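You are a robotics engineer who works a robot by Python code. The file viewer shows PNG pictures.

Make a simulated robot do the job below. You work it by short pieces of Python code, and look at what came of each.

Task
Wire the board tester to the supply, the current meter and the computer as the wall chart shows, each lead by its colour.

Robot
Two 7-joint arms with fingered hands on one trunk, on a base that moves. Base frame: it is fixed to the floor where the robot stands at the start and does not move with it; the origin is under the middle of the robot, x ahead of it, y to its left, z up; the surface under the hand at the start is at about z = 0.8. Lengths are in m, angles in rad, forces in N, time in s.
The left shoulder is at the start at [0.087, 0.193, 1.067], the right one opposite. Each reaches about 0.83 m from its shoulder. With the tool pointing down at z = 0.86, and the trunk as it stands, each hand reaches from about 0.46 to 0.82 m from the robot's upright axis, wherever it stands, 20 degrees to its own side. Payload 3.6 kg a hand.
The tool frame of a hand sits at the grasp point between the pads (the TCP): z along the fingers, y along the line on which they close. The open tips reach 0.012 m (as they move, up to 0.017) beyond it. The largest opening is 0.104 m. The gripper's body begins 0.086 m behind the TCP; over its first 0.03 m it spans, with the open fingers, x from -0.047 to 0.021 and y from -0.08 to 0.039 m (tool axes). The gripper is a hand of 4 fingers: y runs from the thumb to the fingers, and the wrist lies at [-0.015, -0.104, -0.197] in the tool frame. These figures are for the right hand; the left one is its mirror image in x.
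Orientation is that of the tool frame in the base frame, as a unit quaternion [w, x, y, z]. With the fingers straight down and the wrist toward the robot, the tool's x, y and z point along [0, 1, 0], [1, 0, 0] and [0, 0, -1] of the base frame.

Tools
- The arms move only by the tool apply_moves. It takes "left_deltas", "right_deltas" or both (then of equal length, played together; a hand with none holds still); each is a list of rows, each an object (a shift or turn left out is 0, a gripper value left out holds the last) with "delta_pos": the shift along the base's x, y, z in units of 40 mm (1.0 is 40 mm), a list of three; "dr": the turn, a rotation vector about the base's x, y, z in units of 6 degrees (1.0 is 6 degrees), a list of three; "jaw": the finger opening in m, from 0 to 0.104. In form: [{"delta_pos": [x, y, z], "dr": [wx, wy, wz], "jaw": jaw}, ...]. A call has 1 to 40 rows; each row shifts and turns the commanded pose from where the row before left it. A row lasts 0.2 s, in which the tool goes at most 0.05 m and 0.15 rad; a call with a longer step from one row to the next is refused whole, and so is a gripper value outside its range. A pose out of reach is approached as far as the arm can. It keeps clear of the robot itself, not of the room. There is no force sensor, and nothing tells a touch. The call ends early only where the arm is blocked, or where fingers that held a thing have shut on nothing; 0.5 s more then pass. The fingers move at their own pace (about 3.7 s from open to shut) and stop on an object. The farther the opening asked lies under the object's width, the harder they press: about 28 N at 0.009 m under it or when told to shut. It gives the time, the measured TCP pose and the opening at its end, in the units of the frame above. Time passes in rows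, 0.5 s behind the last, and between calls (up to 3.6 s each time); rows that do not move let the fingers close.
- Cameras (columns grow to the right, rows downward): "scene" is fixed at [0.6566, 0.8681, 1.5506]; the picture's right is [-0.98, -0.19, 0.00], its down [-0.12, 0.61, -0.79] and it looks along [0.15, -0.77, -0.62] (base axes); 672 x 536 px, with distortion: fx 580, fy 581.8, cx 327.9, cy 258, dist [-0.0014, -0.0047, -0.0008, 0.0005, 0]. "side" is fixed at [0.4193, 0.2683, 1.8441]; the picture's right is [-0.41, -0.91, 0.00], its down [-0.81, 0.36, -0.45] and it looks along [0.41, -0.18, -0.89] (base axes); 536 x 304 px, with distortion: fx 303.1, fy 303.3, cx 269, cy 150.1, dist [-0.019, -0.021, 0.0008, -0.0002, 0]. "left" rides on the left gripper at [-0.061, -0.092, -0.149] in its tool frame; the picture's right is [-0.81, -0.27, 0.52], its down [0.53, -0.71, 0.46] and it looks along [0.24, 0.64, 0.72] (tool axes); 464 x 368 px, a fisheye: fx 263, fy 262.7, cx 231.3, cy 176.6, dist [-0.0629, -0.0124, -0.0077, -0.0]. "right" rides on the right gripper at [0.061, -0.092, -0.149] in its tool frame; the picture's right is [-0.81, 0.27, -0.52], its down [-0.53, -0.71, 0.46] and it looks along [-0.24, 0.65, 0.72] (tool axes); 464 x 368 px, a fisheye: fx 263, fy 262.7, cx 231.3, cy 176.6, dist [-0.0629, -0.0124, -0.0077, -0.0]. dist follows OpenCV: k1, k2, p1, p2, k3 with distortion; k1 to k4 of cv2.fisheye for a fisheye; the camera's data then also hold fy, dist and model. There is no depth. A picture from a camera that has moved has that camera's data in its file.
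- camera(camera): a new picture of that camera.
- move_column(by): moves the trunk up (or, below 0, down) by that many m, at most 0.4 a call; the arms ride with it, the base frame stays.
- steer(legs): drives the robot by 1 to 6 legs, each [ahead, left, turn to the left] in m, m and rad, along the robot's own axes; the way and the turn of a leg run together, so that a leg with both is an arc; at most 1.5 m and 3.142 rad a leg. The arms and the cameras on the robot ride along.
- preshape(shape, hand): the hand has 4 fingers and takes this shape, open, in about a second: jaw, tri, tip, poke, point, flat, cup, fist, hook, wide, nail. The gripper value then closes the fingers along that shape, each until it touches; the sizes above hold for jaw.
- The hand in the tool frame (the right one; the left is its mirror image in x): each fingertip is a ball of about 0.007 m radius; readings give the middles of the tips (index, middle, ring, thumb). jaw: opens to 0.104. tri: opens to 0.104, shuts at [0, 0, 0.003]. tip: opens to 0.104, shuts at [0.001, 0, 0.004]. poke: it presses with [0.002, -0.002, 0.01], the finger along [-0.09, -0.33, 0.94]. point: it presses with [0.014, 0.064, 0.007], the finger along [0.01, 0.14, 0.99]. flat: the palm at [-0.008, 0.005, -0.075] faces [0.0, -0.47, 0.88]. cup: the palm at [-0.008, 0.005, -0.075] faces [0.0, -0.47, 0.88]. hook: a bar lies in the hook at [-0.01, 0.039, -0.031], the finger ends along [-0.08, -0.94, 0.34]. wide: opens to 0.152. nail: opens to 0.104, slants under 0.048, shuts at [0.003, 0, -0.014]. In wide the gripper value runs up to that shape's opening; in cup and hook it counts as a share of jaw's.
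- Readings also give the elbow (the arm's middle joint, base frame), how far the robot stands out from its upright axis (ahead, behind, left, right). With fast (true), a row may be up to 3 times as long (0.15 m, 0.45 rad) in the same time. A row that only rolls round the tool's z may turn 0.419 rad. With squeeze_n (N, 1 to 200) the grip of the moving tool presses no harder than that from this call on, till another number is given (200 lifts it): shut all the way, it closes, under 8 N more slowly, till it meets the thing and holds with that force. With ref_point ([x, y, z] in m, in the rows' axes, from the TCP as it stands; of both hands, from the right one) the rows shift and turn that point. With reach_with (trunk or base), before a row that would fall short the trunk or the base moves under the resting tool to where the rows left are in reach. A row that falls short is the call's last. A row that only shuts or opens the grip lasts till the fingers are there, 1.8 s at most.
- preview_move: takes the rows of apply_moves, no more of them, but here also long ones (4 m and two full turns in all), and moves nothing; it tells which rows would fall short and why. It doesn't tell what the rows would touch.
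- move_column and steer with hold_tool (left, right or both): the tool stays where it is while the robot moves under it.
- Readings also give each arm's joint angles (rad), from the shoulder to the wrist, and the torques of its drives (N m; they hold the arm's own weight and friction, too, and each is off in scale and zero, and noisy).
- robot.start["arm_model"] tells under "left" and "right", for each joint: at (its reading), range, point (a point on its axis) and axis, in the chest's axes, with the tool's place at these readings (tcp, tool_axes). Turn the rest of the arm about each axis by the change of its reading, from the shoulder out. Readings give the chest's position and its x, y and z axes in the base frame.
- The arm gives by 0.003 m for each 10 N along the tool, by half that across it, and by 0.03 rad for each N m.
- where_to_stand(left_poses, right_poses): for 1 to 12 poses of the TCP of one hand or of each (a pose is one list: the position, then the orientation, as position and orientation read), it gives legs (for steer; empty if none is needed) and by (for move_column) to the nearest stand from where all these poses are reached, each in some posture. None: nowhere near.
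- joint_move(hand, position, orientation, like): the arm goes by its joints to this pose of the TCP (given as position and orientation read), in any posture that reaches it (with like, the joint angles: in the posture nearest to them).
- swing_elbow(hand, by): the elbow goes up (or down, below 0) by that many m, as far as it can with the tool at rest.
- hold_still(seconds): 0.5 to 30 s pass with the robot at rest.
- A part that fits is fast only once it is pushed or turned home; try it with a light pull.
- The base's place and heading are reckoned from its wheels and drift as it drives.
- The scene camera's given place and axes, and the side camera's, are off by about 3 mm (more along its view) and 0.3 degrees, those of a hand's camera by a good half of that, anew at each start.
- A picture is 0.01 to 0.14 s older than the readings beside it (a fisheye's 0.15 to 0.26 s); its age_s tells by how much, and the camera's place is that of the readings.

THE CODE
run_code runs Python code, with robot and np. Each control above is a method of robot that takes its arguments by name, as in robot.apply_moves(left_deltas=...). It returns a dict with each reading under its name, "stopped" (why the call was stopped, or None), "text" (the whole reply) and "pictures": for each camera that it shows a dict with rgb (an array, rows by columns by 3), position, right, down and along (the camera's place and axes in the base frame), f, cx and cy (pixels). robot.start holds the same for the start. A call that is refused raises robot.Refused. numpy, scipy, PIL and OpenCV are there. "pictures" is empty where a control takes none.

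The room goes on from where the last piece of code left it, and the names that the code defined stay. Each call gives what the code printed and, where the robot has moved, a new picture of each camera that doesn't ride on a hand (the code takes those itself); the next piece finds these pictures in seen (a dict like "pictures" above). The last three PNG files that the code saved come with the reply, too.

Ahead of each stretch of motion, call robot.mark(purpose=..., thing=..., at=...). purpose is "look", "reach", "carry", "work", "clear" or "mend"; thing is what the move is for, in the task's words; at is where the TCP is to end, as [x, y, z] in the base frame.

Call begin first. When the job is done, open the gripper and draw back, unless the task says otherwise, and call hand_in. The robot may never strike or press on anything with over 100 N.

Request:
begin()

```text
The code runs in /workdir/runs/start0.
t: 0.0
left_position: [0.4894, 0.3137, 1.0867]
left_orientation: [0.001, 0.707, 0.707, 0.001]
left_grip_width: 0.1037
left_shape: jaw
left_fingertips: [[-0.0053, 0.0581, 0.0028], [0.0106, 0.0595, 0.0047], [0.0273, 0.0605, -0.0005], [0.0003, -0.0585, 0.0019]]
left_joint angles: [1.927, 1.007, -0.424, 1.918, 1.248, -2.011, 0.578]
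left_joint torques: [11.28, 2.16, 4.7, 0.0, -0.32, 0.48, -0.04]
left_elbow: [0.2646, 0.4507, 1.0531]
right_position: [0.5279, -0.119, 1.0983]
right_orientation: [0.001, 0.707, 0.707, 0.0]
right_grip_width: 0.1038
right_shape: jaw
right_fingertips: [[0.0063, 0.058, 0.0038], [-0.0114, 0.0594, 0.0037], [-0.0276, 0.0585, 0.0002], [-0.0003, -0.0592, 0.0024]]
right_joint angles: [2.288, 0.599, -0.932, 1.838, -1.932, 1.967, -2.117]
right_joint torques: [14.5, -1.21, 5.24, -0.4, -0.52, -0.44, 0.02]
right_elbow: [0.3536, -0.35, 1.1154]
trunk travel left (down, up): [-0.297, 0.24]
robot x, y, heading: [-0.0017, -0.0006, 0.002]
stands out: [0.604, 0.285, 0.528, 0.425]
chest position: [0.0709, -0.0004, 1.0784]
chest axes: [[0.8249, 0.0, -0.5653], [0.0, 1.0, 0.0], [0.5653, 0.0, 0.8249]]
at 0 s; pictures: scene, side
```

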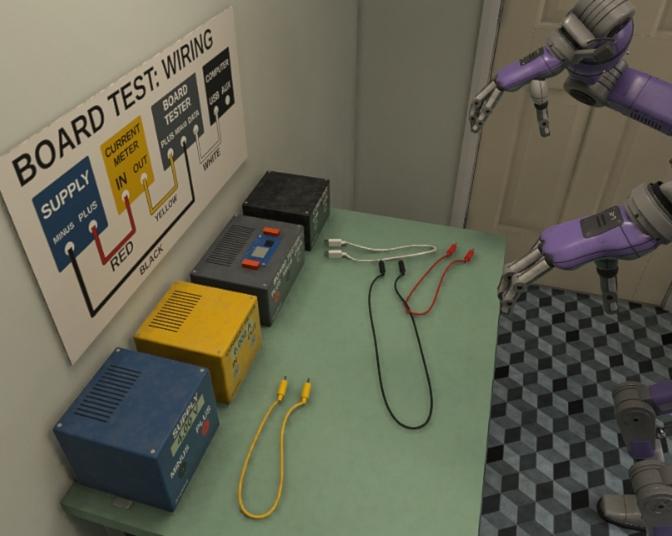

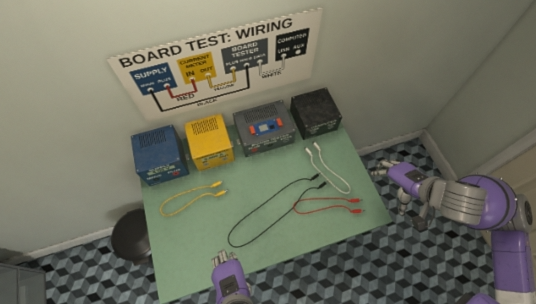

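```python
from PIL import Image
import cv2, json
print(robot.start.keys())
P={}
for c in ['scene','side','left','right']:
    r=robot.camera(camera=c)
    P[c]=r['pictures'][c]
    print(c,{k:v for k,v in P[c].items() if k!='rgb'})
def sv(name,rgb,box=None,s=2):
    im=Image.fromarray(np.asarray(rgb).astype(np.uint8))
    if box: im=im.crop(box)
    im=im.resize((int(im.width*s),int(im.height*s)),Image.BICUBIC); im.save(name)
sv('a.png',P['scene']['rgb'],None,2.2)
sv('b.png',P['left']['rgb'],None,2.5)
sv('c.png',P['right']['rgb'],None,2.5)
print(robot.start['arm_model'])
```

```text
dict_keys(['stopped', 'text', 't', 'left_position', 'left_orientation', 'left_grip_width', 'left_shape', 'left_fingertips', 'left_joint angles', 'left_joint torques', 'left_elbow', 'right_position', 'right_orientation', 'right_grip_width', 'right_shape', 'right_fingertips', 'right_joint angles', 'right_joint torques', 'right_elbow', 'trunk travel left (down, up)', 'robot x, y, heading', 'stands out', 'chest position', 'chest axes', 'pictures', 'arm_model'])
scene {'position': array([0.6566, 0.8681, 1.5506]), 'right': array([-0.9809, -0.1944,  0.    ]), 'down': array([-0.1202,  0.6069, -0.7856]), 'along': array([ 0.1527, -0.7707, -0.6187]), 'f': 580.0, 'cx': 327.9, 'cy': 258.0, 'fy': 581.8, 'dist': array([-0.0014, -0.0047, -0.0008,  0.0005,  0.    ]), 'model': 'radial', 'age_s': 0.052}
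side {'position': array([0.4193, 0.2683, 1.8441]), 'right': array([-0.4086, -0.9127,  0.    ]), 'down': array([-0.8141,  0.3645, -0.4521]), 'along': array([ 0.4126, -0.1847, -0.892 ]), 'f': 303.1, 'cx': 269.0, 'cy': 150.1, 'fy': 303.3, 'dist': array([-0.019 , -0.021 ,  0.0008, -0.0002,  0.    ]), 'model': 'radial', 'age_s': 0.049}
left {'position': array([0.3988, 0.2532, 1.2353]), 'right': array([-0.2751, -0.8103, -0.5174]), 'down': array([-0.7142,  0.5325, -0.4543]), 'along': array([ 0.6437,  0.2446, -0.7252]), 'f': 263.0, 'cx': 231.3, 'cy': 176.6, 'fy': 262.7, 'dist': array([-0.0629, -0.0124, -0.0077, -0.    ]), 'model': 'fisheye', 'age_s': 0.197}
right {'position': array([ 0.4356, -0.0583,  1.246 ]), 'right': array([ 0.275 , -0.8101,  0.5178]), 'down': array([-0.7125, -0.5334, -0.4561]), 'along': array([ 0.6456, -0.2434, -0.7238]), 'f': 263.0, 'cx': 231.3, 'cy': 176.6, 'fy': 262.7, 'dist': array([-0.0629, -0.0124, -0.0077, -0.    ]), 'model': 'fisheye', 'age_s': 0.221}
{'left': {'at': [1.92684, 1.00775, -0.42499, 1.91759, 1.24756, -2.0101, 0.57823], 'range': [[-1.15192, 2.96706], [-0.40143, 2.56563], [-2.56563, 2.56563], [0.03491, 2.51327], [-2.86234, 2.86234], [-2.00713, 2.00713], [-3.00197, 3.00197]], 'point': [[0.02, 0.1246, 0.0], [0.02, 0.1926, 0.0], [0.0668, 0.2718, 0.0174], [0.1764, 0.45, 0.0865], [0.1753, 0.4255, 0.18], [0.1437, 0.3287, 0.3473], [0.1958, 0.3287, 0.3297]], 'axis': [[0.0, -1.0, 0.0], [-0.3486, 0.0, 0.9373], [-0.5003, -0.8456, -0.1861], [0.8658, -0.4863, -0.1178], [0.1614, 0.4944, -0.8541], [-0.1741, -0.8377, -0.5177], [-0.9479, 0.0, 0.3187]], 'slides': [False, False, False, False, False, False, False], 'tcp': [0.3413, 0.3136, 0.2436], 'tool_axes': [[-0.0001, 1.0, -0.0003], [0.825, 0.0003, 0.5652], [0.5652, -0.0002, -0.825]]}, 'right': {'at': [2.28865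, 0.599, -0.93131, 1.83801, -1.93295, 1.96768, -2.11743], 'range': [[-1.15192, 2.96706], [-0.40143, 2.56563], [-2.56563, 2.56563], [0.03491, 2.51327], [-2.86234, 2.86234], [-2.00713, 2.00713], [-3.00197, 3.00197]], 'point': [[0.02, -0.1246, 0.0], [0.02, -0.1926, 0.0], [0.0782, -0.2454, 0.0508], [0.2126, -0.3492, 0.1913], [0.2099, -0.2873, 0.2655], [0.168, -0.133, 0.3785], [0.2201, -0.133, 0.361]], 'axis': [[0.0, -1.0, 0.0], [0.6578, 0.0, -0.7532], [0.6221, -0.5639, 0.5432], [-0.7813, -0.4929, 0.383], [-0.2142, 0.788, 0.5772], [-0.2716, 0.5196, -0.8101], [0.9482, 0.0, -0.3178]], 'slides': [False, False, False, False, False, False, False], 'tcp': [0.3657, -0.118, 0.275], 'tool_axes': [[-0.0001, 1.0, -0.0003], [0.8244, 0.0003, 0.566], [0.566, -0.0002, -0.8244]]}}
at 0 s; pictures: a.png, b.png, c.png
```

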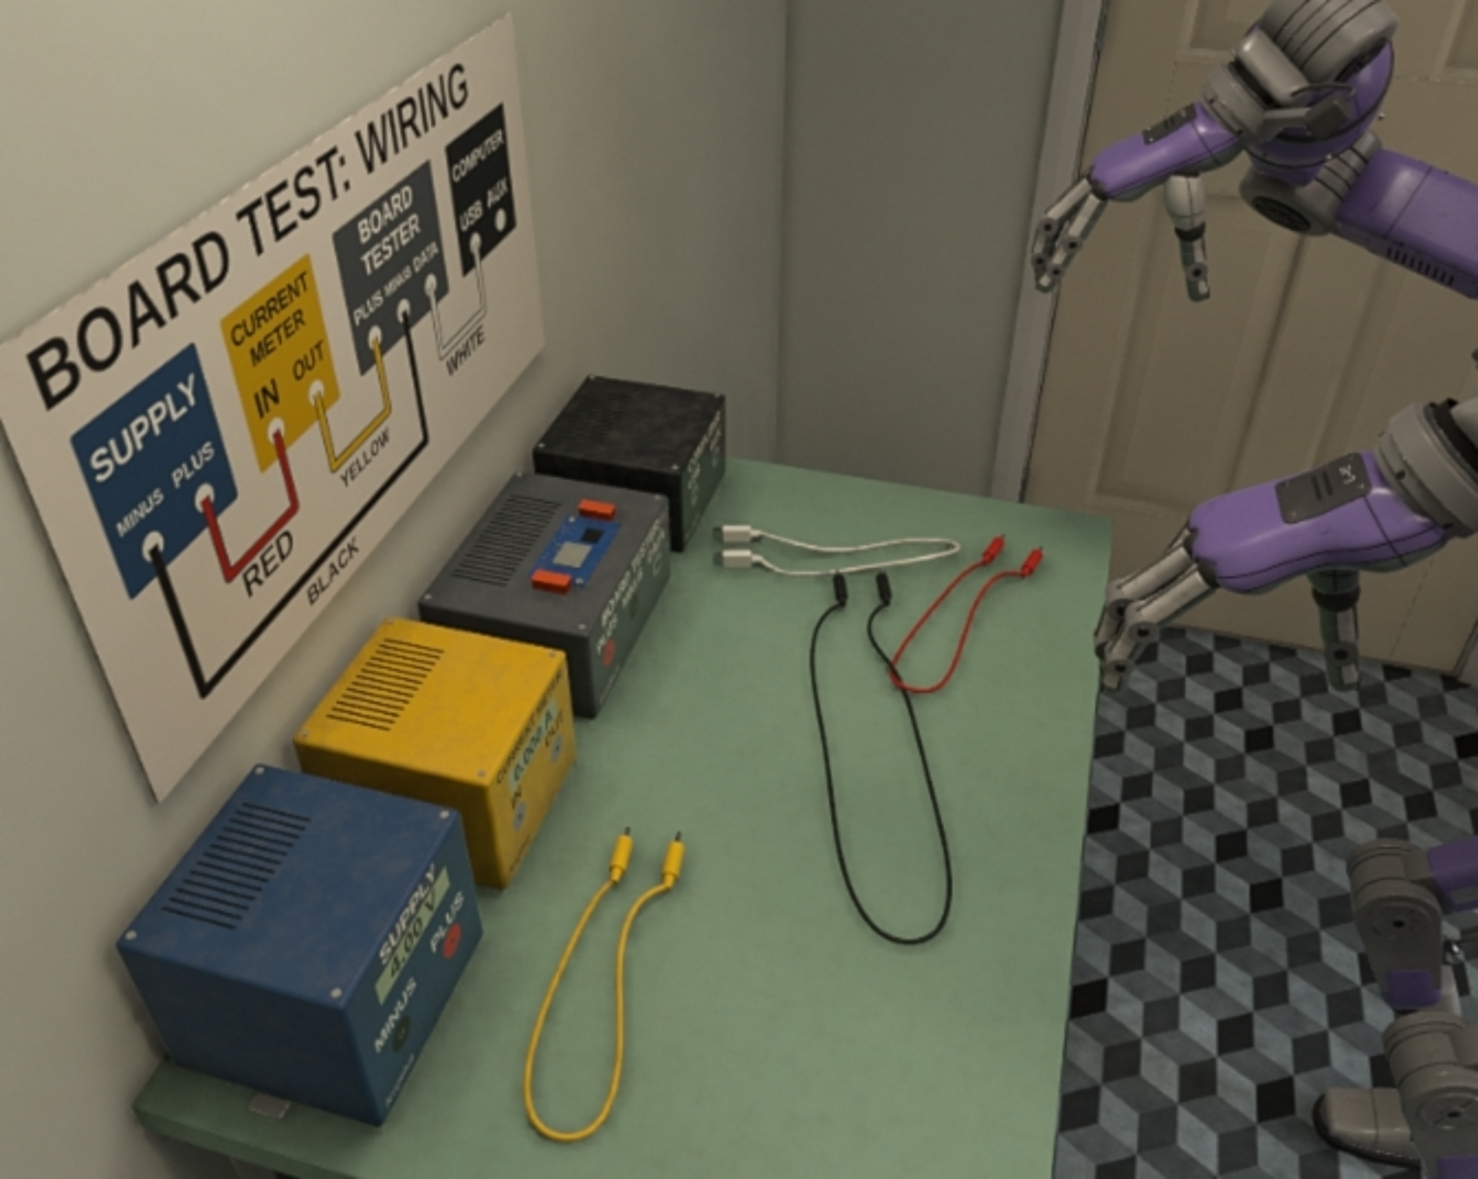

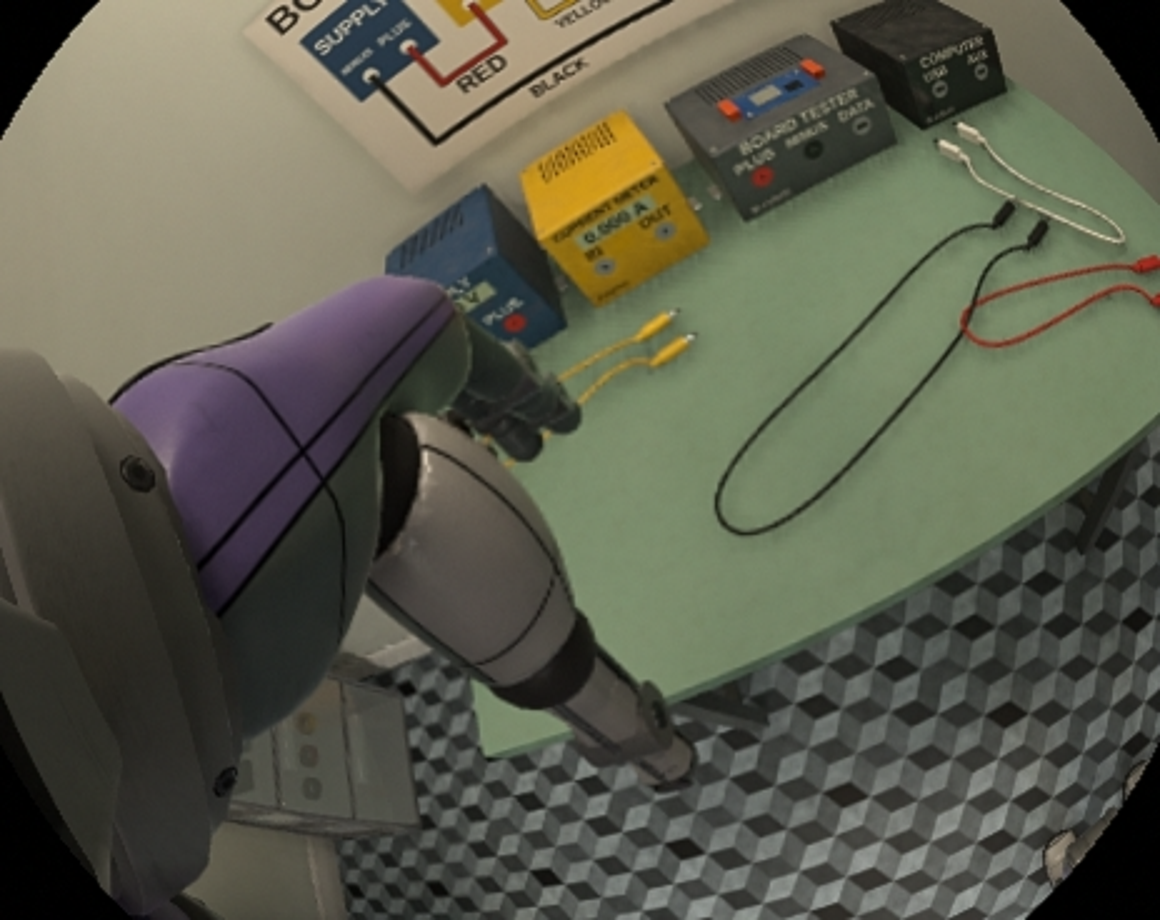

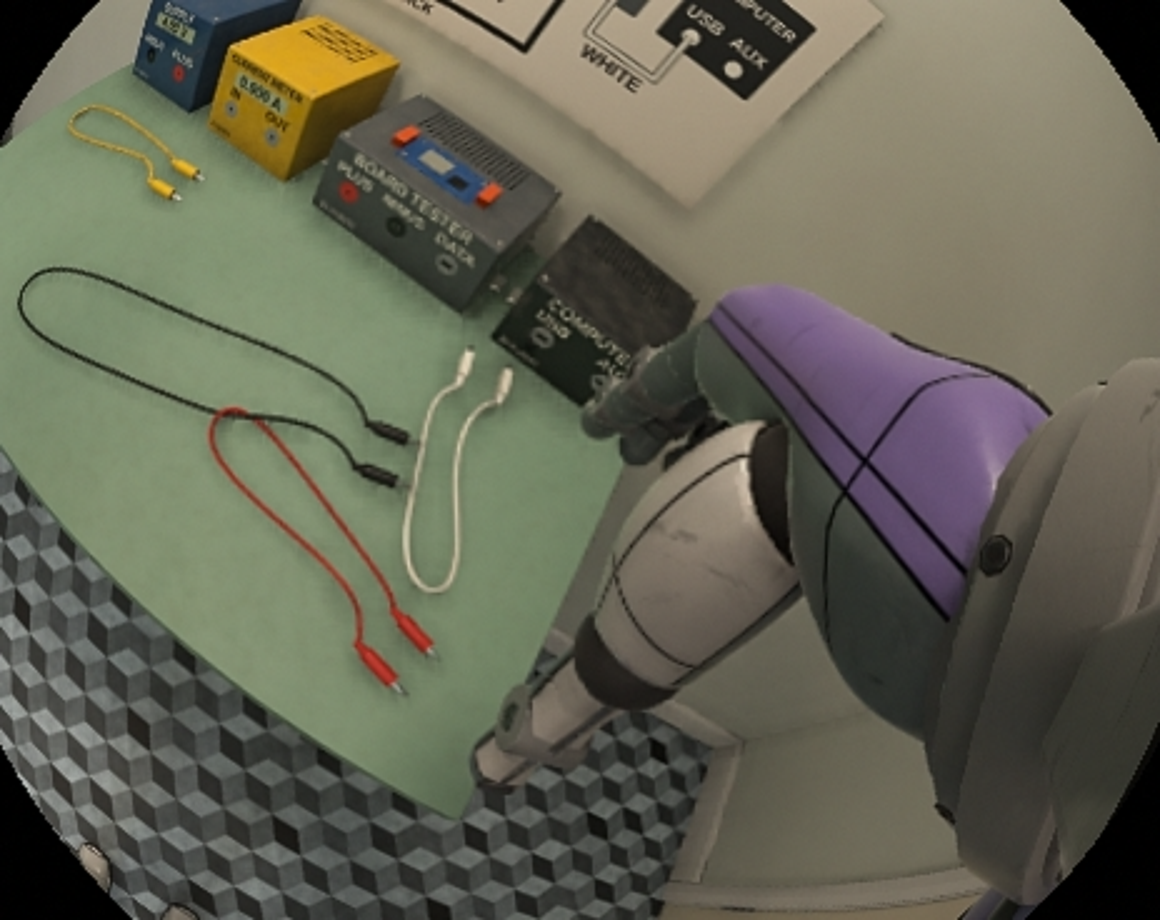

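```python
from PIL import ImageDraw
from scipy.spatial.transform import Rotation as Rot
from scipy.optimize import least_squares
np.set_printoptions(precision=4,suppress=True,linewidth=150)
def Kof(p): return np.array([[p['f'],0,p['cx']],[0,p['fy'],p['cy']],[0,0,1.]])
def Rof(p):
    R=np.array([p['right'],p['down'],p['along']],float); u,s,vt=np.linalg.svd(R); return u@vt
def proj(p,X):
    X=np.atleast_2d(np.asarray(X,float)); Xc=(X-p['position'])@Rof(p).T
    if p['model']=='fisheye':
        r=np.hypot(Xc[:,0],Xc[:,1]); th=np.arctan2(r,Xc[:,2]); k=p['dist']
        td=th*(1+k[0]*th**2+k[1]*th**4+k[2]*th**6+k[3]*th**8); s=td/np.maximum(r,1e-12)
        return np.c_[p['f']*Xc[:,0]*s+p['cx'],p['fy']*Xc[:,1]*s+p['cy']]
    uv,_=cv2.projectPoints(Xc.reshape(-1,1,3),np.zeros(3),np.zeros(3),Kof(p),np.array(p['dist'],float)); return uv.reshape(-1,2)
def ray(p,uv):
    uv=np.asarray(uv,float).reshape(1,1,2)
    if p['model']=='fisheye':
        x=(uv[0,0,0]-p['cx'])/p['f']; y=(uv[0,0,1]-p['cy'])/p['fy']; td=np.hypot(x,y); th=td; k=p['dist']
        for i in range(50): th=td/(1+k[0]*th**2+k[1]*th**4+k[2]*th**6+k[3]*th**8)
        d=np.array([x/max(td,1e-12)*np.sin(th),y/max(td,1e-12)*np.sin(th),np.cos(th)])
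    else:
        n=cv2.undistortPoints(uv,Kof(p),np.array(p['dist'],float)).ravel(); d=np.array([n[0],n[1],1.]); d/=np.linalg.norm(d)
    return Rof(p).T@d
def onz(p,uv,z):
    d=ray(p,uv); return p['position']+d*(z-p['position'][2])/d[2]
def onplane(p,uv,p0,n):
    d=ray(p,uv); return p['position']+d*((p0-p['position'])@n)/(d@n)
def tri(obs):
    A=np.zeros((3,3));b=np.zeros(3)
    for p,uv in obs:
        d=ray(p,uv);M=np.eye(3)-np.outer(d,d);A+=M;b+=M@p['position']
    X=np.linalg.solve(A,b)
    X=least_squares(lambda X:np.concatenate([proj(p,X)[0]-uv for p,uv in obs]),X).x
    return X,np.array([proj(p,X)[0]-uv for p,uv in obs]).round(1).tolist()
def crop(p,box,s=8,pts=None,step=10,gam=1.0):
    rgb=np.asarray(p['rgb']).astype(np.uint8)
    if gam!=1: rgb=(255*(rgb/255.)**gam).astype(np.uint8)
    box=tuple(int(round(b)) for b in box)
    im=Image.fromarray(rgb).crop(box); im=im.resize((int(im.width*s),int(im.height*s)),Image.BICUBIC)
    d=ImageDraw.Draw(im)
    f=lambda u,v:((u-box[0]+.5)*s,(v-box[1]+.5)*s)
    for u in range(-(-box[0]//step)*step,box[2],step):
        x,_=f(u,0); d.line([x,0,x,8],fill=(0,255,255)); d.text((x+2,8),str(u),fill=(0,255,255))
        for v in range(-(-box[1]//step)*step,box[3],step):
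            x,y=f(u,v); d.point([(x,y),(x+1,y),(x,y+1),(x-1,y),(x,y-1)],fill=(0,255,255))
    for v in range(-(-box[1]//step)*step,box[3],step):
        _,y=f(0,v); d.line([0,y,8,y],fill=(0,255,255)); d.text((10,y-5),str(v),fill=(0,255,255))
    if pts is not None:
        for u,v in pts:
            x,y=f(u,v); d.ellipse([x-1.5,y-1.5,x+1.5,y+1.5],fill=(255,0,255))
    return im
crop(P['left'],(170,0,420,170),6,gam=.8).save('a.png')
crop(P['right'],(40,0,270,180),6,gam=.8).save('b.png')
crop(P['scene'],(150,170,350,520),4,gam=.8).save('c.png')
P0=dict(P)
```

```text
at 0 s; pictures: a.png, b.png, c.png
```

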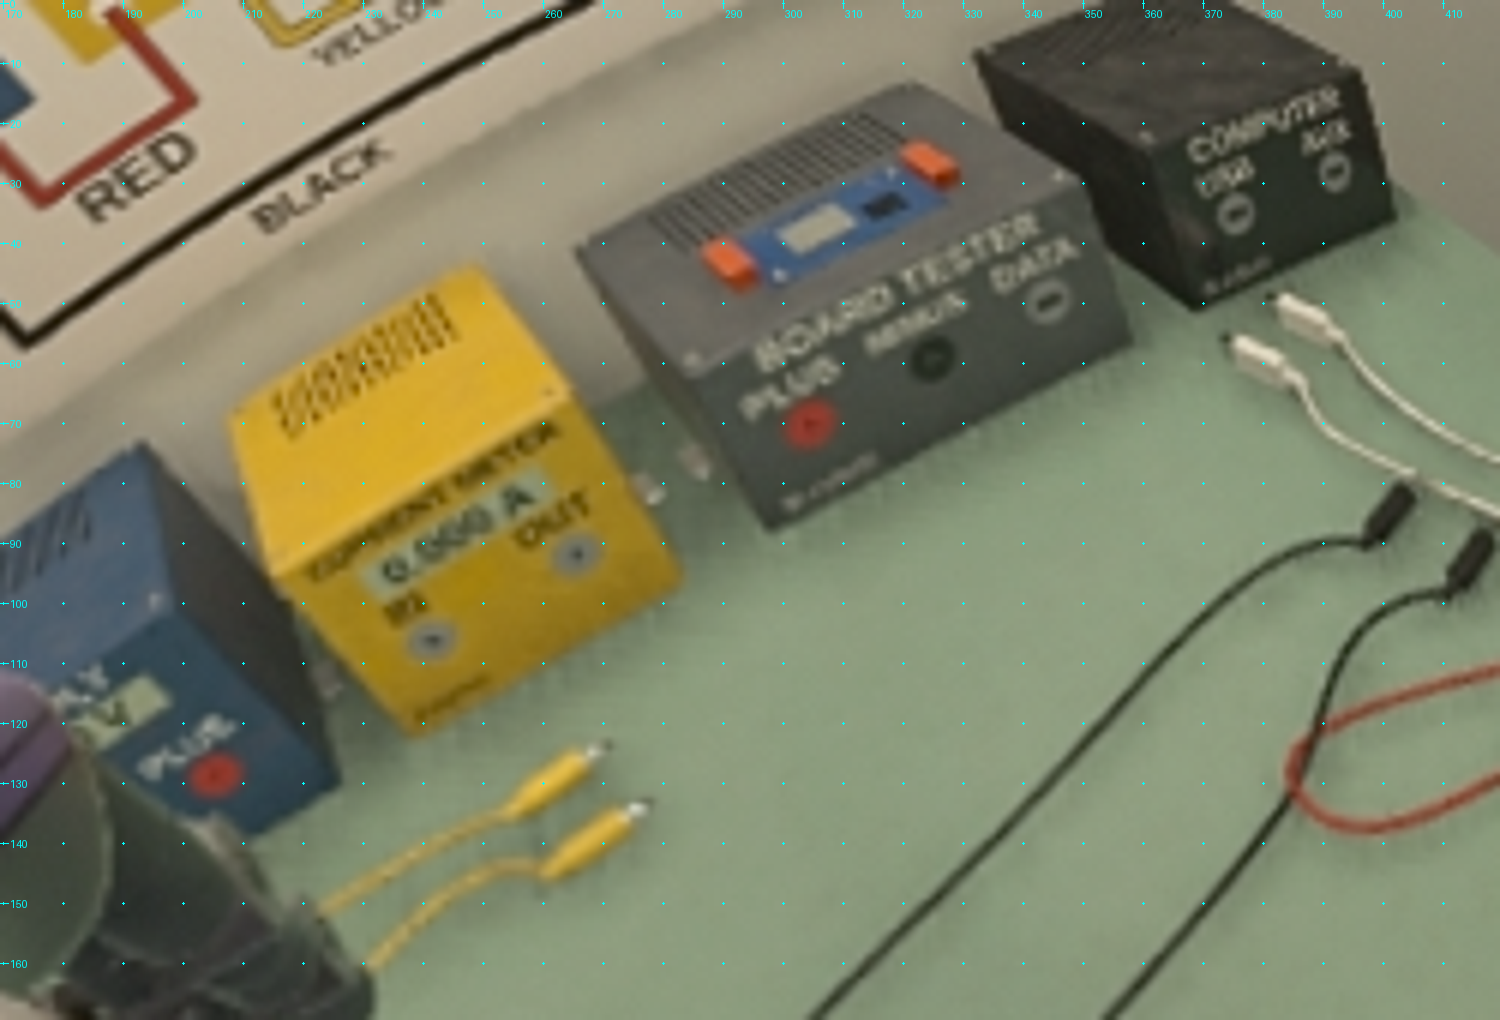

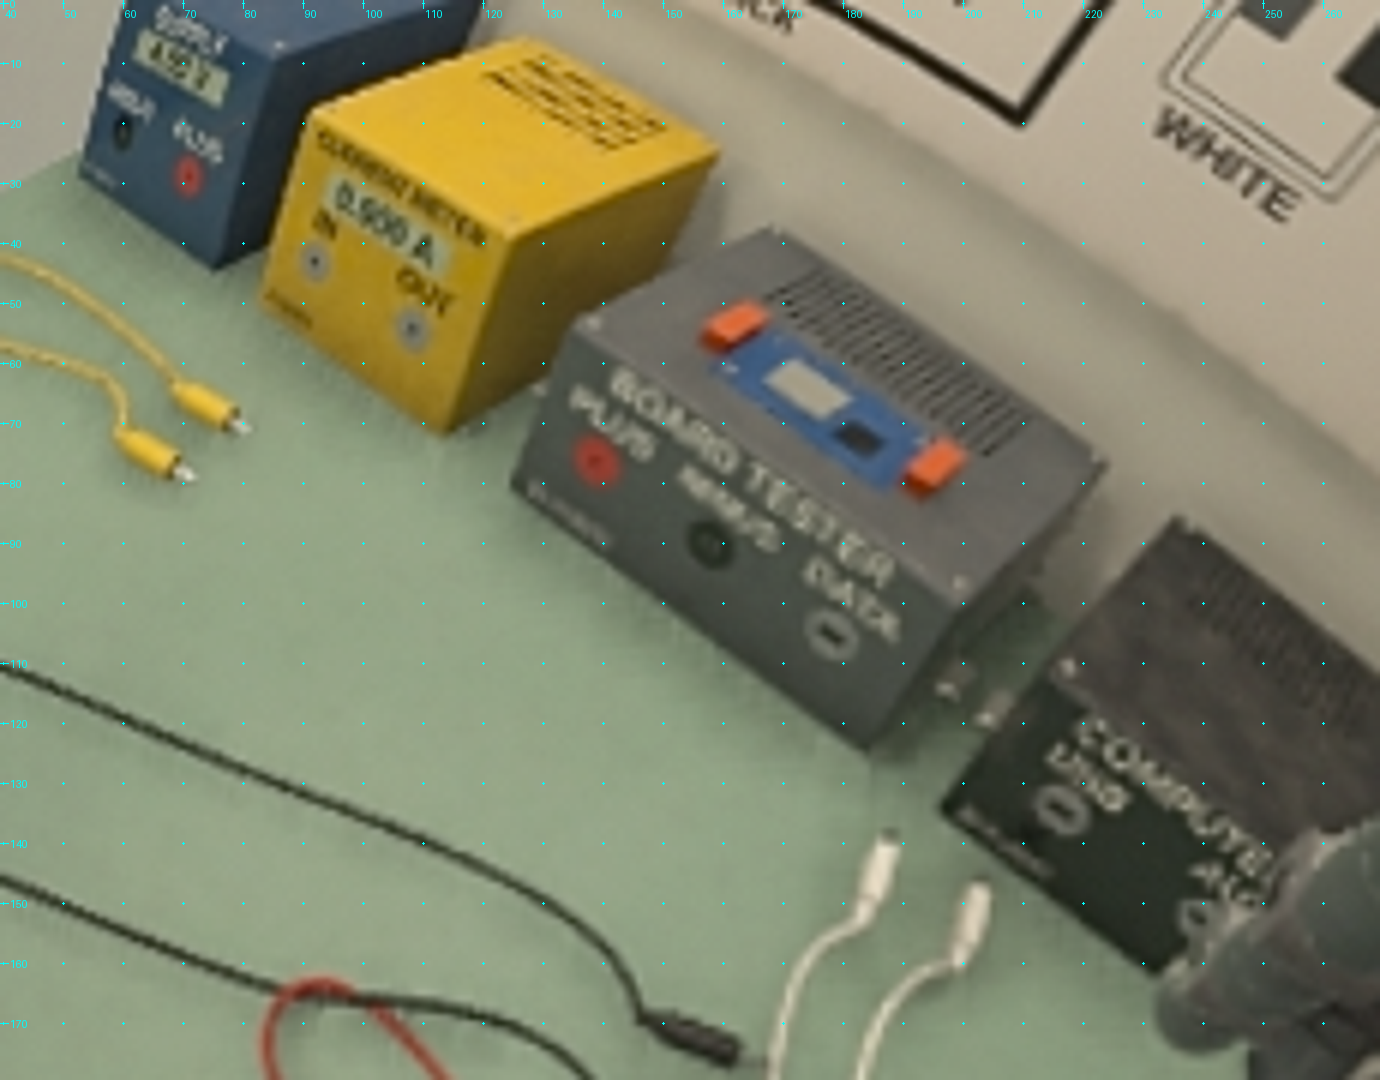

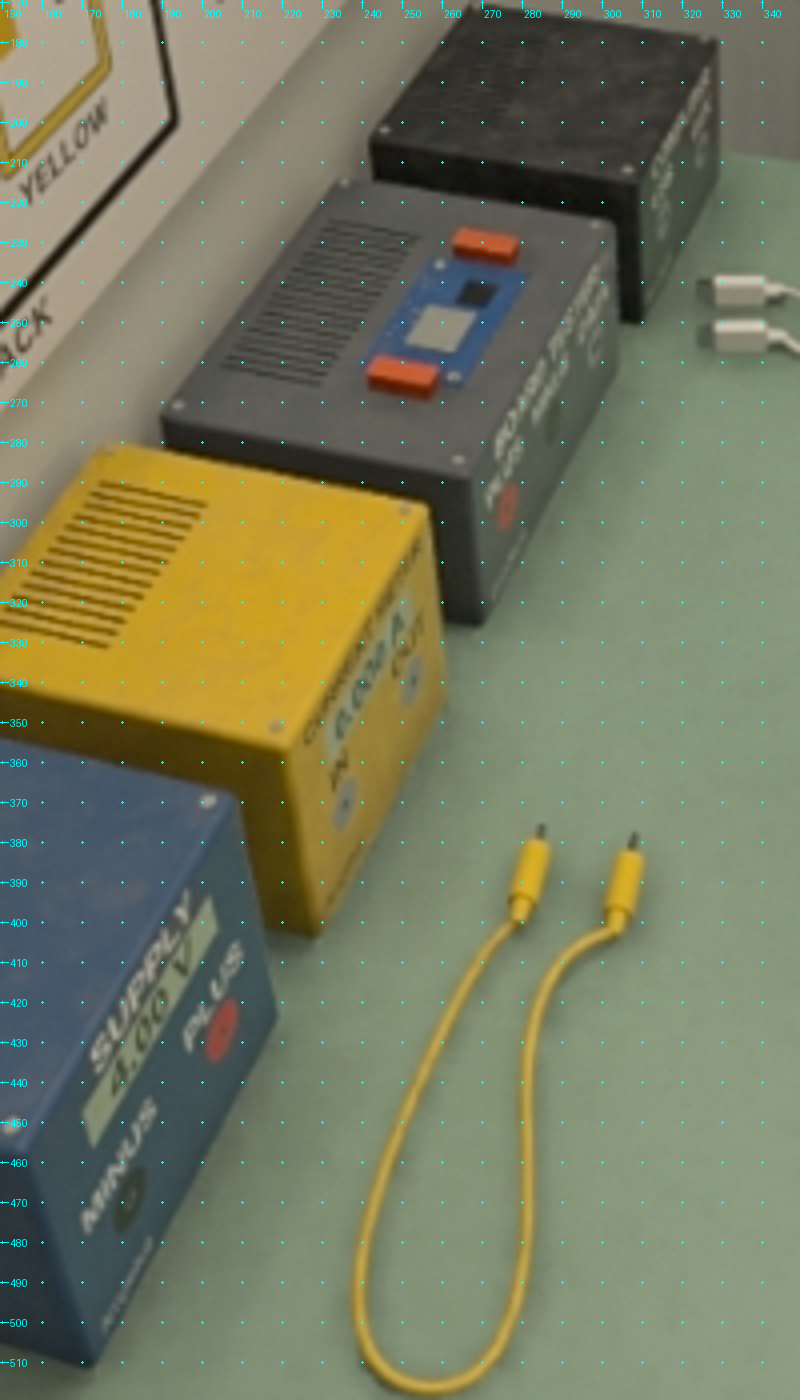

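```python
L0,R0,S0,D0=P0['left'],P0['right'],P0['scene'],P0['side']
l=lambda x,y:(L0,np.array([170+x/6-.5,y/6-.5]))
r_=lambda x,y:(R0,np.array([40+x/6-.5,y/6-.5]))
s_=lambda x,y:(S0,np.array([150+x/4-.5,170+y/4-.5]))
OBS={'SM':[r_(123,132),s_(129,1197)],
'SP':[l(215,775),r_(188,177),s_(222,1031)],
'IN':[l(432,638),r_(315,261),s_(346,804)],
'OUT':[l(576,553),r_(412,328),s_(414,680)],
'TP':[l(810,424),r_(597,461),s_(507,506)],
'TM':[l(932,358),r_(711,545)],
'DATA':[l(1047,301),r_(832,635)],
'USB':[l(1236,213),r_(1061,809)],
't_scr1':[l(691,358),r_(594,321),s_(459,460)],
't_scr2':[l(1059,175),r_(959,582),s_(596,225)],
'c_scr1':[l(1146,135),r_(1069,665),s_(628,170)],
's_scr':[l(156,600),r_(280,44),s_(209,800)],
'm_scr':[l(549,392),r_(513,217),s_(405,510)],
't_bl':[l(772,533),r_(511,487),s_(480,628)],
't_br':[l(1134,343),r_(866,752)],
'm_bl':[l(414,738),r_(260,301),s_(316,940)],
'm_br':[l(685,580),r_(446,437),s_(449,700)],
's_br':[l(341,785),r_(217,270),s_(279,1018)],
'c_bl':[l(1196,312),r_(940,808),s_(642,324)],
}
X={}
for k,o in OBS.items():
    X[k],e=tri(o); print(k,X[k],e)
crop(R0,(70,125,230,295),8,gam=.8).save('a.png')
crop(S0,(315,225,485,325),8,gam=.8).save('b.png')
crop(D0,(120,80,400,300),5,gam=.8).save('c.png')
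```

```text
SM [0.9371 0.4738 0.8399] [[-0.1, 0.0], [-0.0, -0.0]]
SP [0.9302 0.4048 0.8412] [[0.6, 1.4], [-0.2, -0.7], [-0.4, -0.5]]
IN [0.9197 0.2947 0.842 ] [[0.6, 1.5], [-0.1, -0.6], [-0.4, -0.7]]
OUT [0.9129 0.225  0.8424] [[0.6, 1.3], [-0.1, -0.6], [-0.4, -0.6]]
TP [0.9031 0.1119 0.8416] [[0.7, 1.0], [0.0, -0.7], [-0.3, -0.4]]
TM [0.8983 0.0497 0.8419] [[0.6, 0.8], [0.4, -0.9]]
DATA [ 0.8932 -0.0119  0.8412] [[0.6, 0.8], [0.4, -0.8]]
USB [ 0.8801 -0.1235  0.8434] [[0.5, 0.7], [0.3, -0.7]]
t_scr1 [0.9136 0.1417 0.8928] [[0.7, 1.1], [-0.0, -0.7], [-0.3, -0.5]]
t_scr2 [ 0.8964 -0.0416  0.893 ] [[0.5, 0.9], [0.1, -0.5], [-0.2, -0.4]]
c_scr1 [ 0.8919 -0.0924  0.8931] [[0.5, 1.1], [0.1, -0.6], [-0.2, -0.6]]
s_scr [0.9355 0.3713 0.9271] [[0.4, 1.1], [-0.3, -0.3], [-0.3, -0.6]]
m_scr [0.9189 0.1977 0.9124] [[0.4, 0.9], [-0.1, -0.4], [-0.2, -0.5]]
t_bl [0.9087 0.1481 0.7983] [[0.5, 1.0], [-0.1, -0.4], [-0.4, -0.6]]
t_br [ 0.8907 -0.0488  0.7996] [[0.3, 0.4], [0.2, -0.4]]
m_bl [0.9257 0.3286 0.7983] [[0.5, 1.4], [-0.4, -0.3], [-0.5, -0.8]]
m_br [0.9118 0.1917 0.7978] [[0.8, 1.6], [-1.0, -0.2], [-1.0, -1.3]]
s_br [0.9277 0.3668 0.7987] [[0.6, 1.2], [-0.8, -0.3], [-0.6, -0.8]]
c_bl [ 0.8852 -0.0859  0.8005] [[0.4, 0.7], [-0.2, -0.2], [-0.3, -0.6]]
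at 0 s; pictures: a.png, b.png, c.png
```

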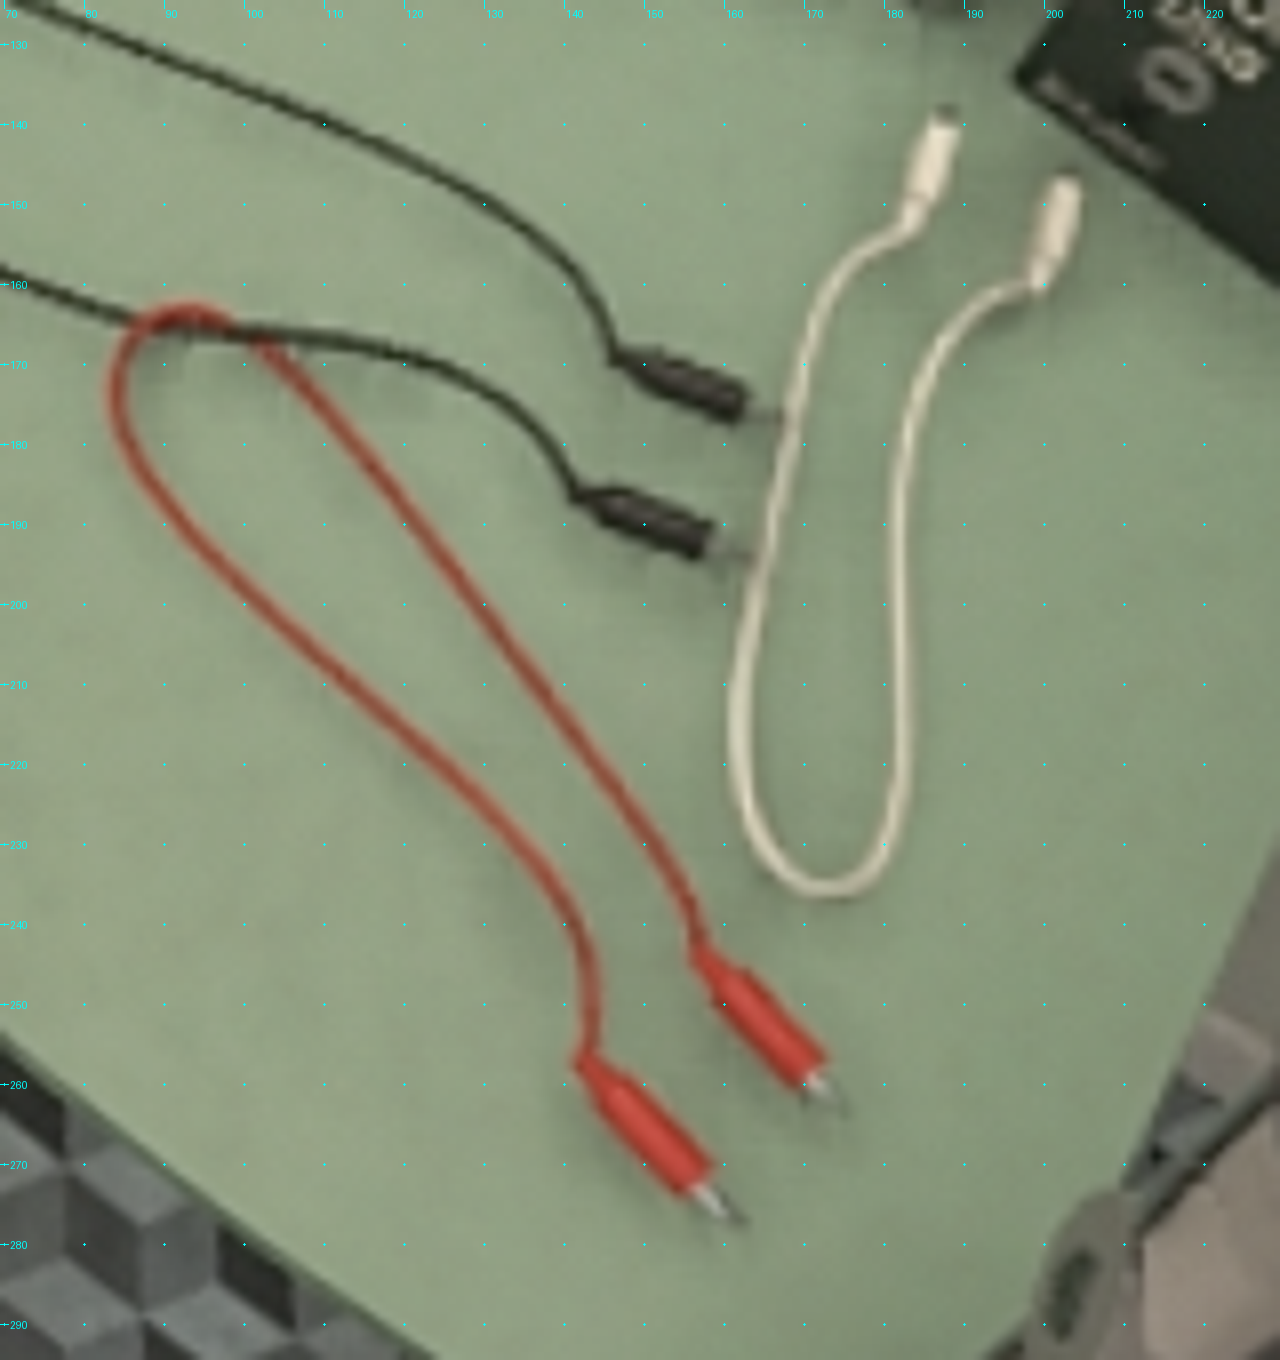

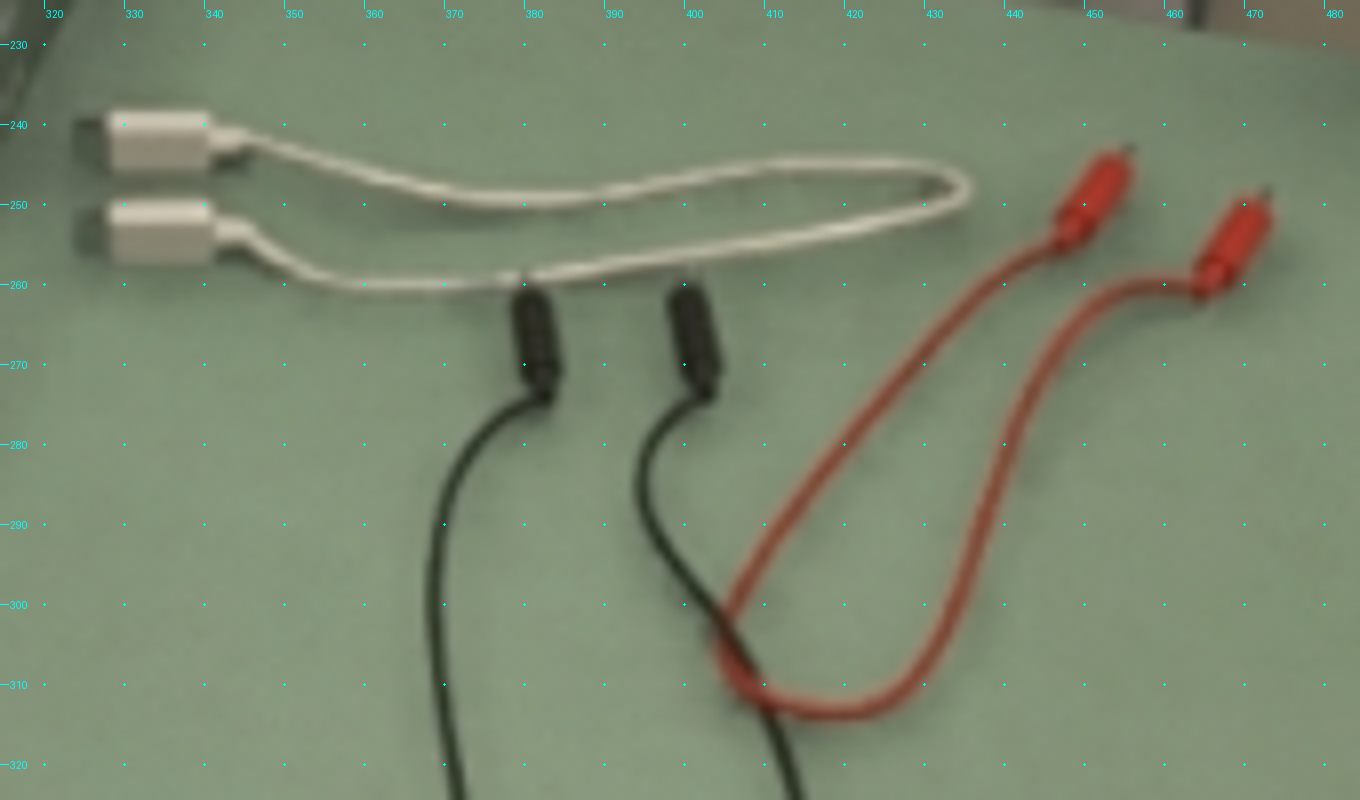

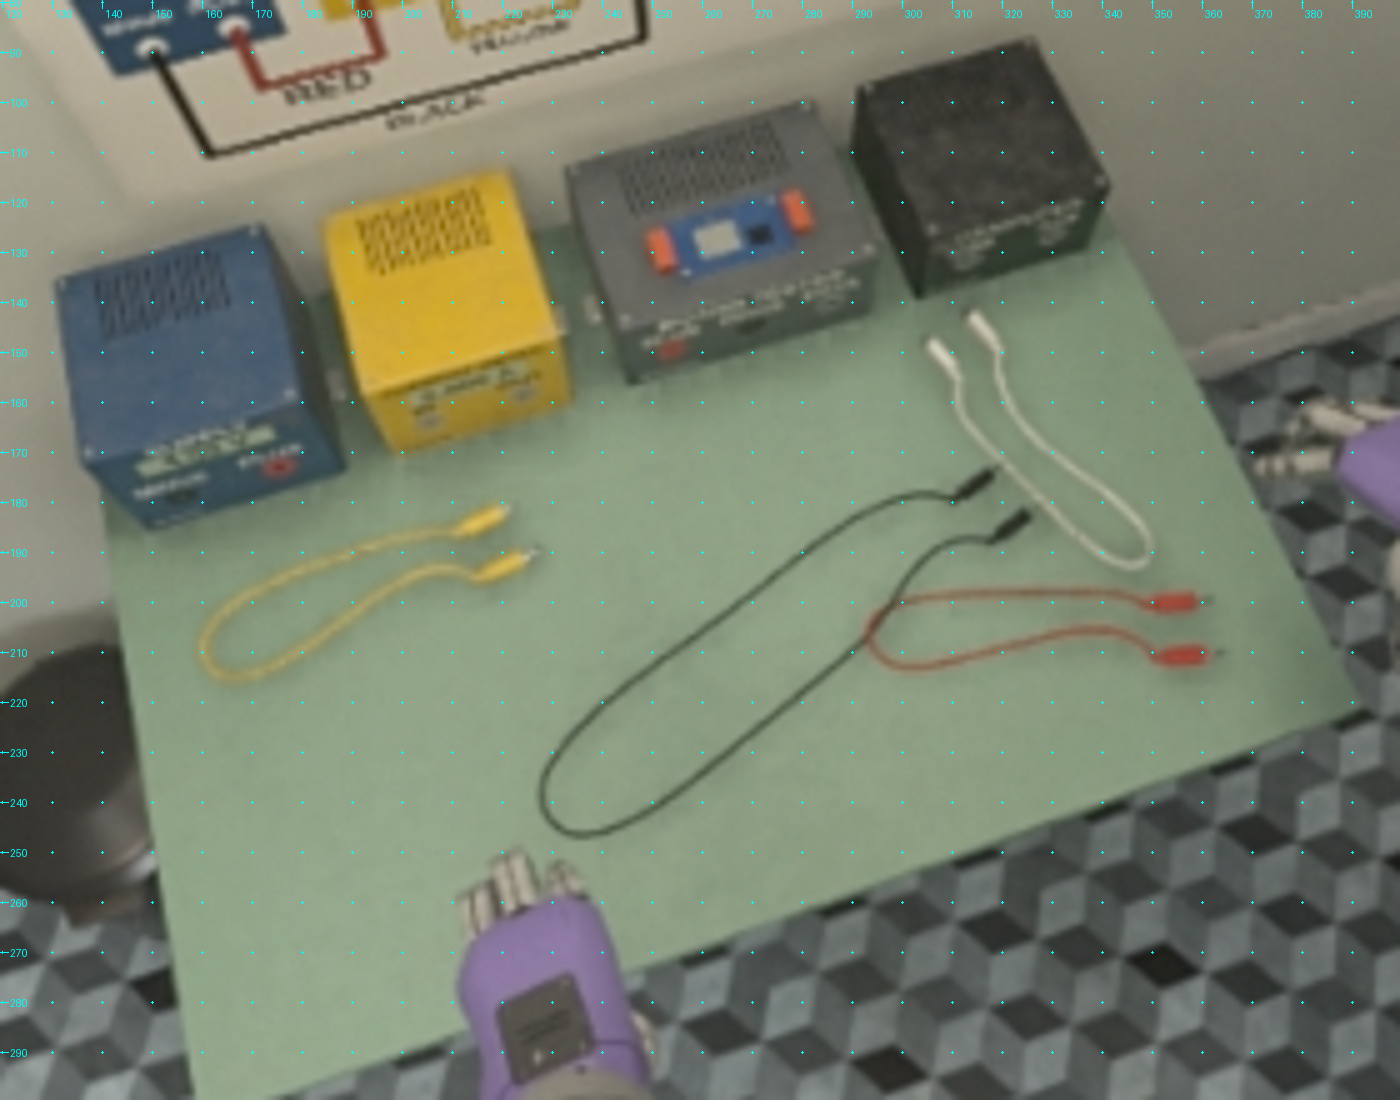

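```python
r2=lambda x,y:(R0,np.array([70+x/8-.5,125+y/8-.5]))
s2=lambda x,y:(S0,np.array([315+x/8-.5,225+y/8-.5]))
d2=lambda x,y:(D0,np.array([120+x/5-.5,80+y/5-.5]))
pl={'R1':[[r2(697,953),s2(1062,243)],[r2(812,1072),s2(1118,160)],[r2(848,1112),s2(1133,146)]],
'R2':[[r2(583,1057),s2(1203,290)],[r2(697,1182),s2(1258,206)],[r2(740,1225),s2(1270,188)]],
'K1':[[r2(612,357),s2(545,400)],[r2(745,405),s2(529,292)],[r2(790,420),s2(524,272)]],
'K2':[[r2(574,493),s2(705,395)],[r2(708,541),s2(685,290)],[r2(755,558),s2(680,270)]],
'W1':[[r2(908,230),s2(250,232)],[r2(945,125),s2(108,232)],[r2(950,105),s2(73,232)]],
'W2':[[r2(1037,287),s2(247,140)],[r2(1068,185),s2(108,140)],[r2(1073,165),s2(73,140)]],
'Y1':[[r_(172,388),s_(519,922),l(505,815)],[r_(230,418),s_(538,843),l(585,760)],[r_(252,430),s_(543,824),l(611,743)]],
'Y2':[[r_(118,432),s_(615,934),l(542,873)],[r_(174,464),s_(631,852),l(626,816)],[r_(197,477),s_(636,832),l(653,799)]]}
for k,v in pl.items():
    q=[tri(o)[0] for o in v]; d=q[1]-q[0]
    print(k,q,np.linalg.norm(d).round(4),np.linalg.norm(q[2]-q[1]).round(4),np.degrees(np.arctan2(d[1],d[0])).round(1))
print('red by right cam',[onz(*r2(*a),.806) for a in [(583,1057),(612,1090),(697,1182),(740,1225)]])
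print('table',[onz(S0,np.array(a)/2.2,.8) for a in [(1112,519),(1052,1170),(135,1108)]],onz(R0,np.array((460,818))/2.5,.8),onz(L0,np.array((485,752))/2.5,.8))
print('foot',onz(S0,np.array((1315,1115))/2.2,0.02))
for z in (.3,.4,.5): print('knee',z,onz(S0,np.array((1350,860))/2.2,z),onz(S0,np.array((1385,1040))/2.2,z))
AM=robot.start['arm_model']
def fk_chest(h,q):
    m=AM[h]; R=np.eye(3); t=np.zeros(3); pts=[]
    for i in range(7):
        a=np.array(m['axis'][i]); a/=np.linalg.norm(a); p=np.array(m['point'][i])
        pts.append(R@p+t)
        Ri=Rot.from_rotvec(a*(q[i]-m['at'][i])).as_matrix()
        t=R@(p-Ri@p)+t; R=R@Ri
    return R@np.array(m['tcp'])+t, R@np.array(m['tool_axes']).T, np.array(pts)
C0=np.array(robot.start['chest position']); CA0=np.array(robot.start['chest axes']).T
for h in('left','right'):
    p,R,pts=fk_chest(h,robot.start[h+'_joint angles']); print(C0+CA0@p); print(CA0@R); print(C0+pts@CA0.T)
crop(S0,(460,0,672,330),4,gam=.8,step=20).save('a.png')
crop(D0,(360,140,536,304),6,gam=.8,step=20).save('b.png')
```

```text
R1 [array([ 0.598 , -0.1214,  0.8037]), array([ 0.585 , -0.1557,  0.8075]), array([ 0.5812, -0.1675,  0.8044])] 0.0368 0.0128 -110.9
R2 [array([ 0.562 , -0.1085,  0.804 ]), array([ 0.5484, -0.142 ,  0.8078]), array([ 0.5449, -0.1551,  0.8045])] 0.0364 0.014 -112.0
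K1 [array([ 0.7233, -0.0346,  0.8012]), array([ 0.7312, -0.0703,  0.8057]), array([ 0.7347, -0.0818,  0.8039])] 0.0369 0.0121 -77.4
K2 [array([ 0.6842, -0.0448,  0.801 ]), array([ 0.692 , -0.0794,  0.8054]), array([ 0.6951, -0.0912,  0.8034])] 0.0357 0.0124 -77.3
W1 [array([ 0.8072, -0.0829,  0.8054]), array([ 0.8445, -0.0756,  0.8067]), array([ 0.8532, -0.0739,  0.8062])] 0.038 0.0089 11.1
W2 [array([ 0.8149, -0.1219,  0.806 ]), array([ 0.8522, -0.1153,  0.8064]), array([ 0.8613, -0.1141,  0.8056])] 0.0379 0.0092 10.0
Y1 [array([0.8471, 0.3089, 0.8038]), array([0.849 , 0.2699, 0.8048]), array([0.8506, 0.2577, 0.8028])] 0.0391 0.0124 -87.1
Y2 [array([0.8088, 0.3071, 0.8042]), array([0.8104, 0.2678, 0.8057]), array([0.8116, 0.2554, 0.804 ])] 0.0393 0.0126 -87.6
red by right cam [array([ 0.5621, -0.1085,  0.806 ]), array([ 0.5587, -0.1172,  0.806 ]), array([ 0.5493, -0.1425,  0.806 ]), array([ 0.545, -0.155,  0.806])]
table [array([ 0.4744, -0.2192,  0.8   ]), array([0.5364, 0.4622, 0.8   ]), array([1.0935, 0.5336, 0.8   ])] [ 0.4766 -0.2271  0.8   ] [0.5525 0.575  0.8   ]
foot [ 0.0868 -0.0947  0.02  ]
knee 0.3 [ 0.0955 -0.2714  0.3   ] [ 0.1031 -0.0222  0.3   ]
knee 0.4 [ 0.1404 -0.1803  0.4   ] [0.1474 0.049  0.4   ]
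knee 0.5 [ 0.1852 -0.0892  0.5   ] [0.1916 0.1202 0.5   ]
[0.49   0.313  1.0866]
[[ 0.0008  1.      0.0001]
 [ 1.     -0.0008 -0.0003]
 [-0.0002  0.0001 -1.0001]]
[[0.0874 0.1242 1.0671]
 [0.0874 0.1922 1.0671]
 [0.1359 0.2714 1.055 ]
 [0.2655 0.4495 1.05  ]
 [0.3173 0.425  1.1279]
 [0.3856 0.3282 1.2838]
 [0.4186 0.3281 1.2399]]
[ 0.528  -0.1182  1.098 ]
[[-0.0008  1.     -0.0006]
 [ 1.      0.0008  0.0001]
 [ 0.0001 -0.0006 -1.    ]]
[[ 0.0874 -0.125   1.0671]
 [ 0.0874 -0.193   1.0671]
 [ 0.1641 -0.2458  1.076 ]
 [ 0.3545 -0.3496  1.1158]
 [ 0.3942 -0.2877  1.1785]
 [ 0.4237 -0.1333  1.2953]
 [ 0.4567 -0.1333  1.2513]]
at 0 s; pictures: a.png, b.png
```

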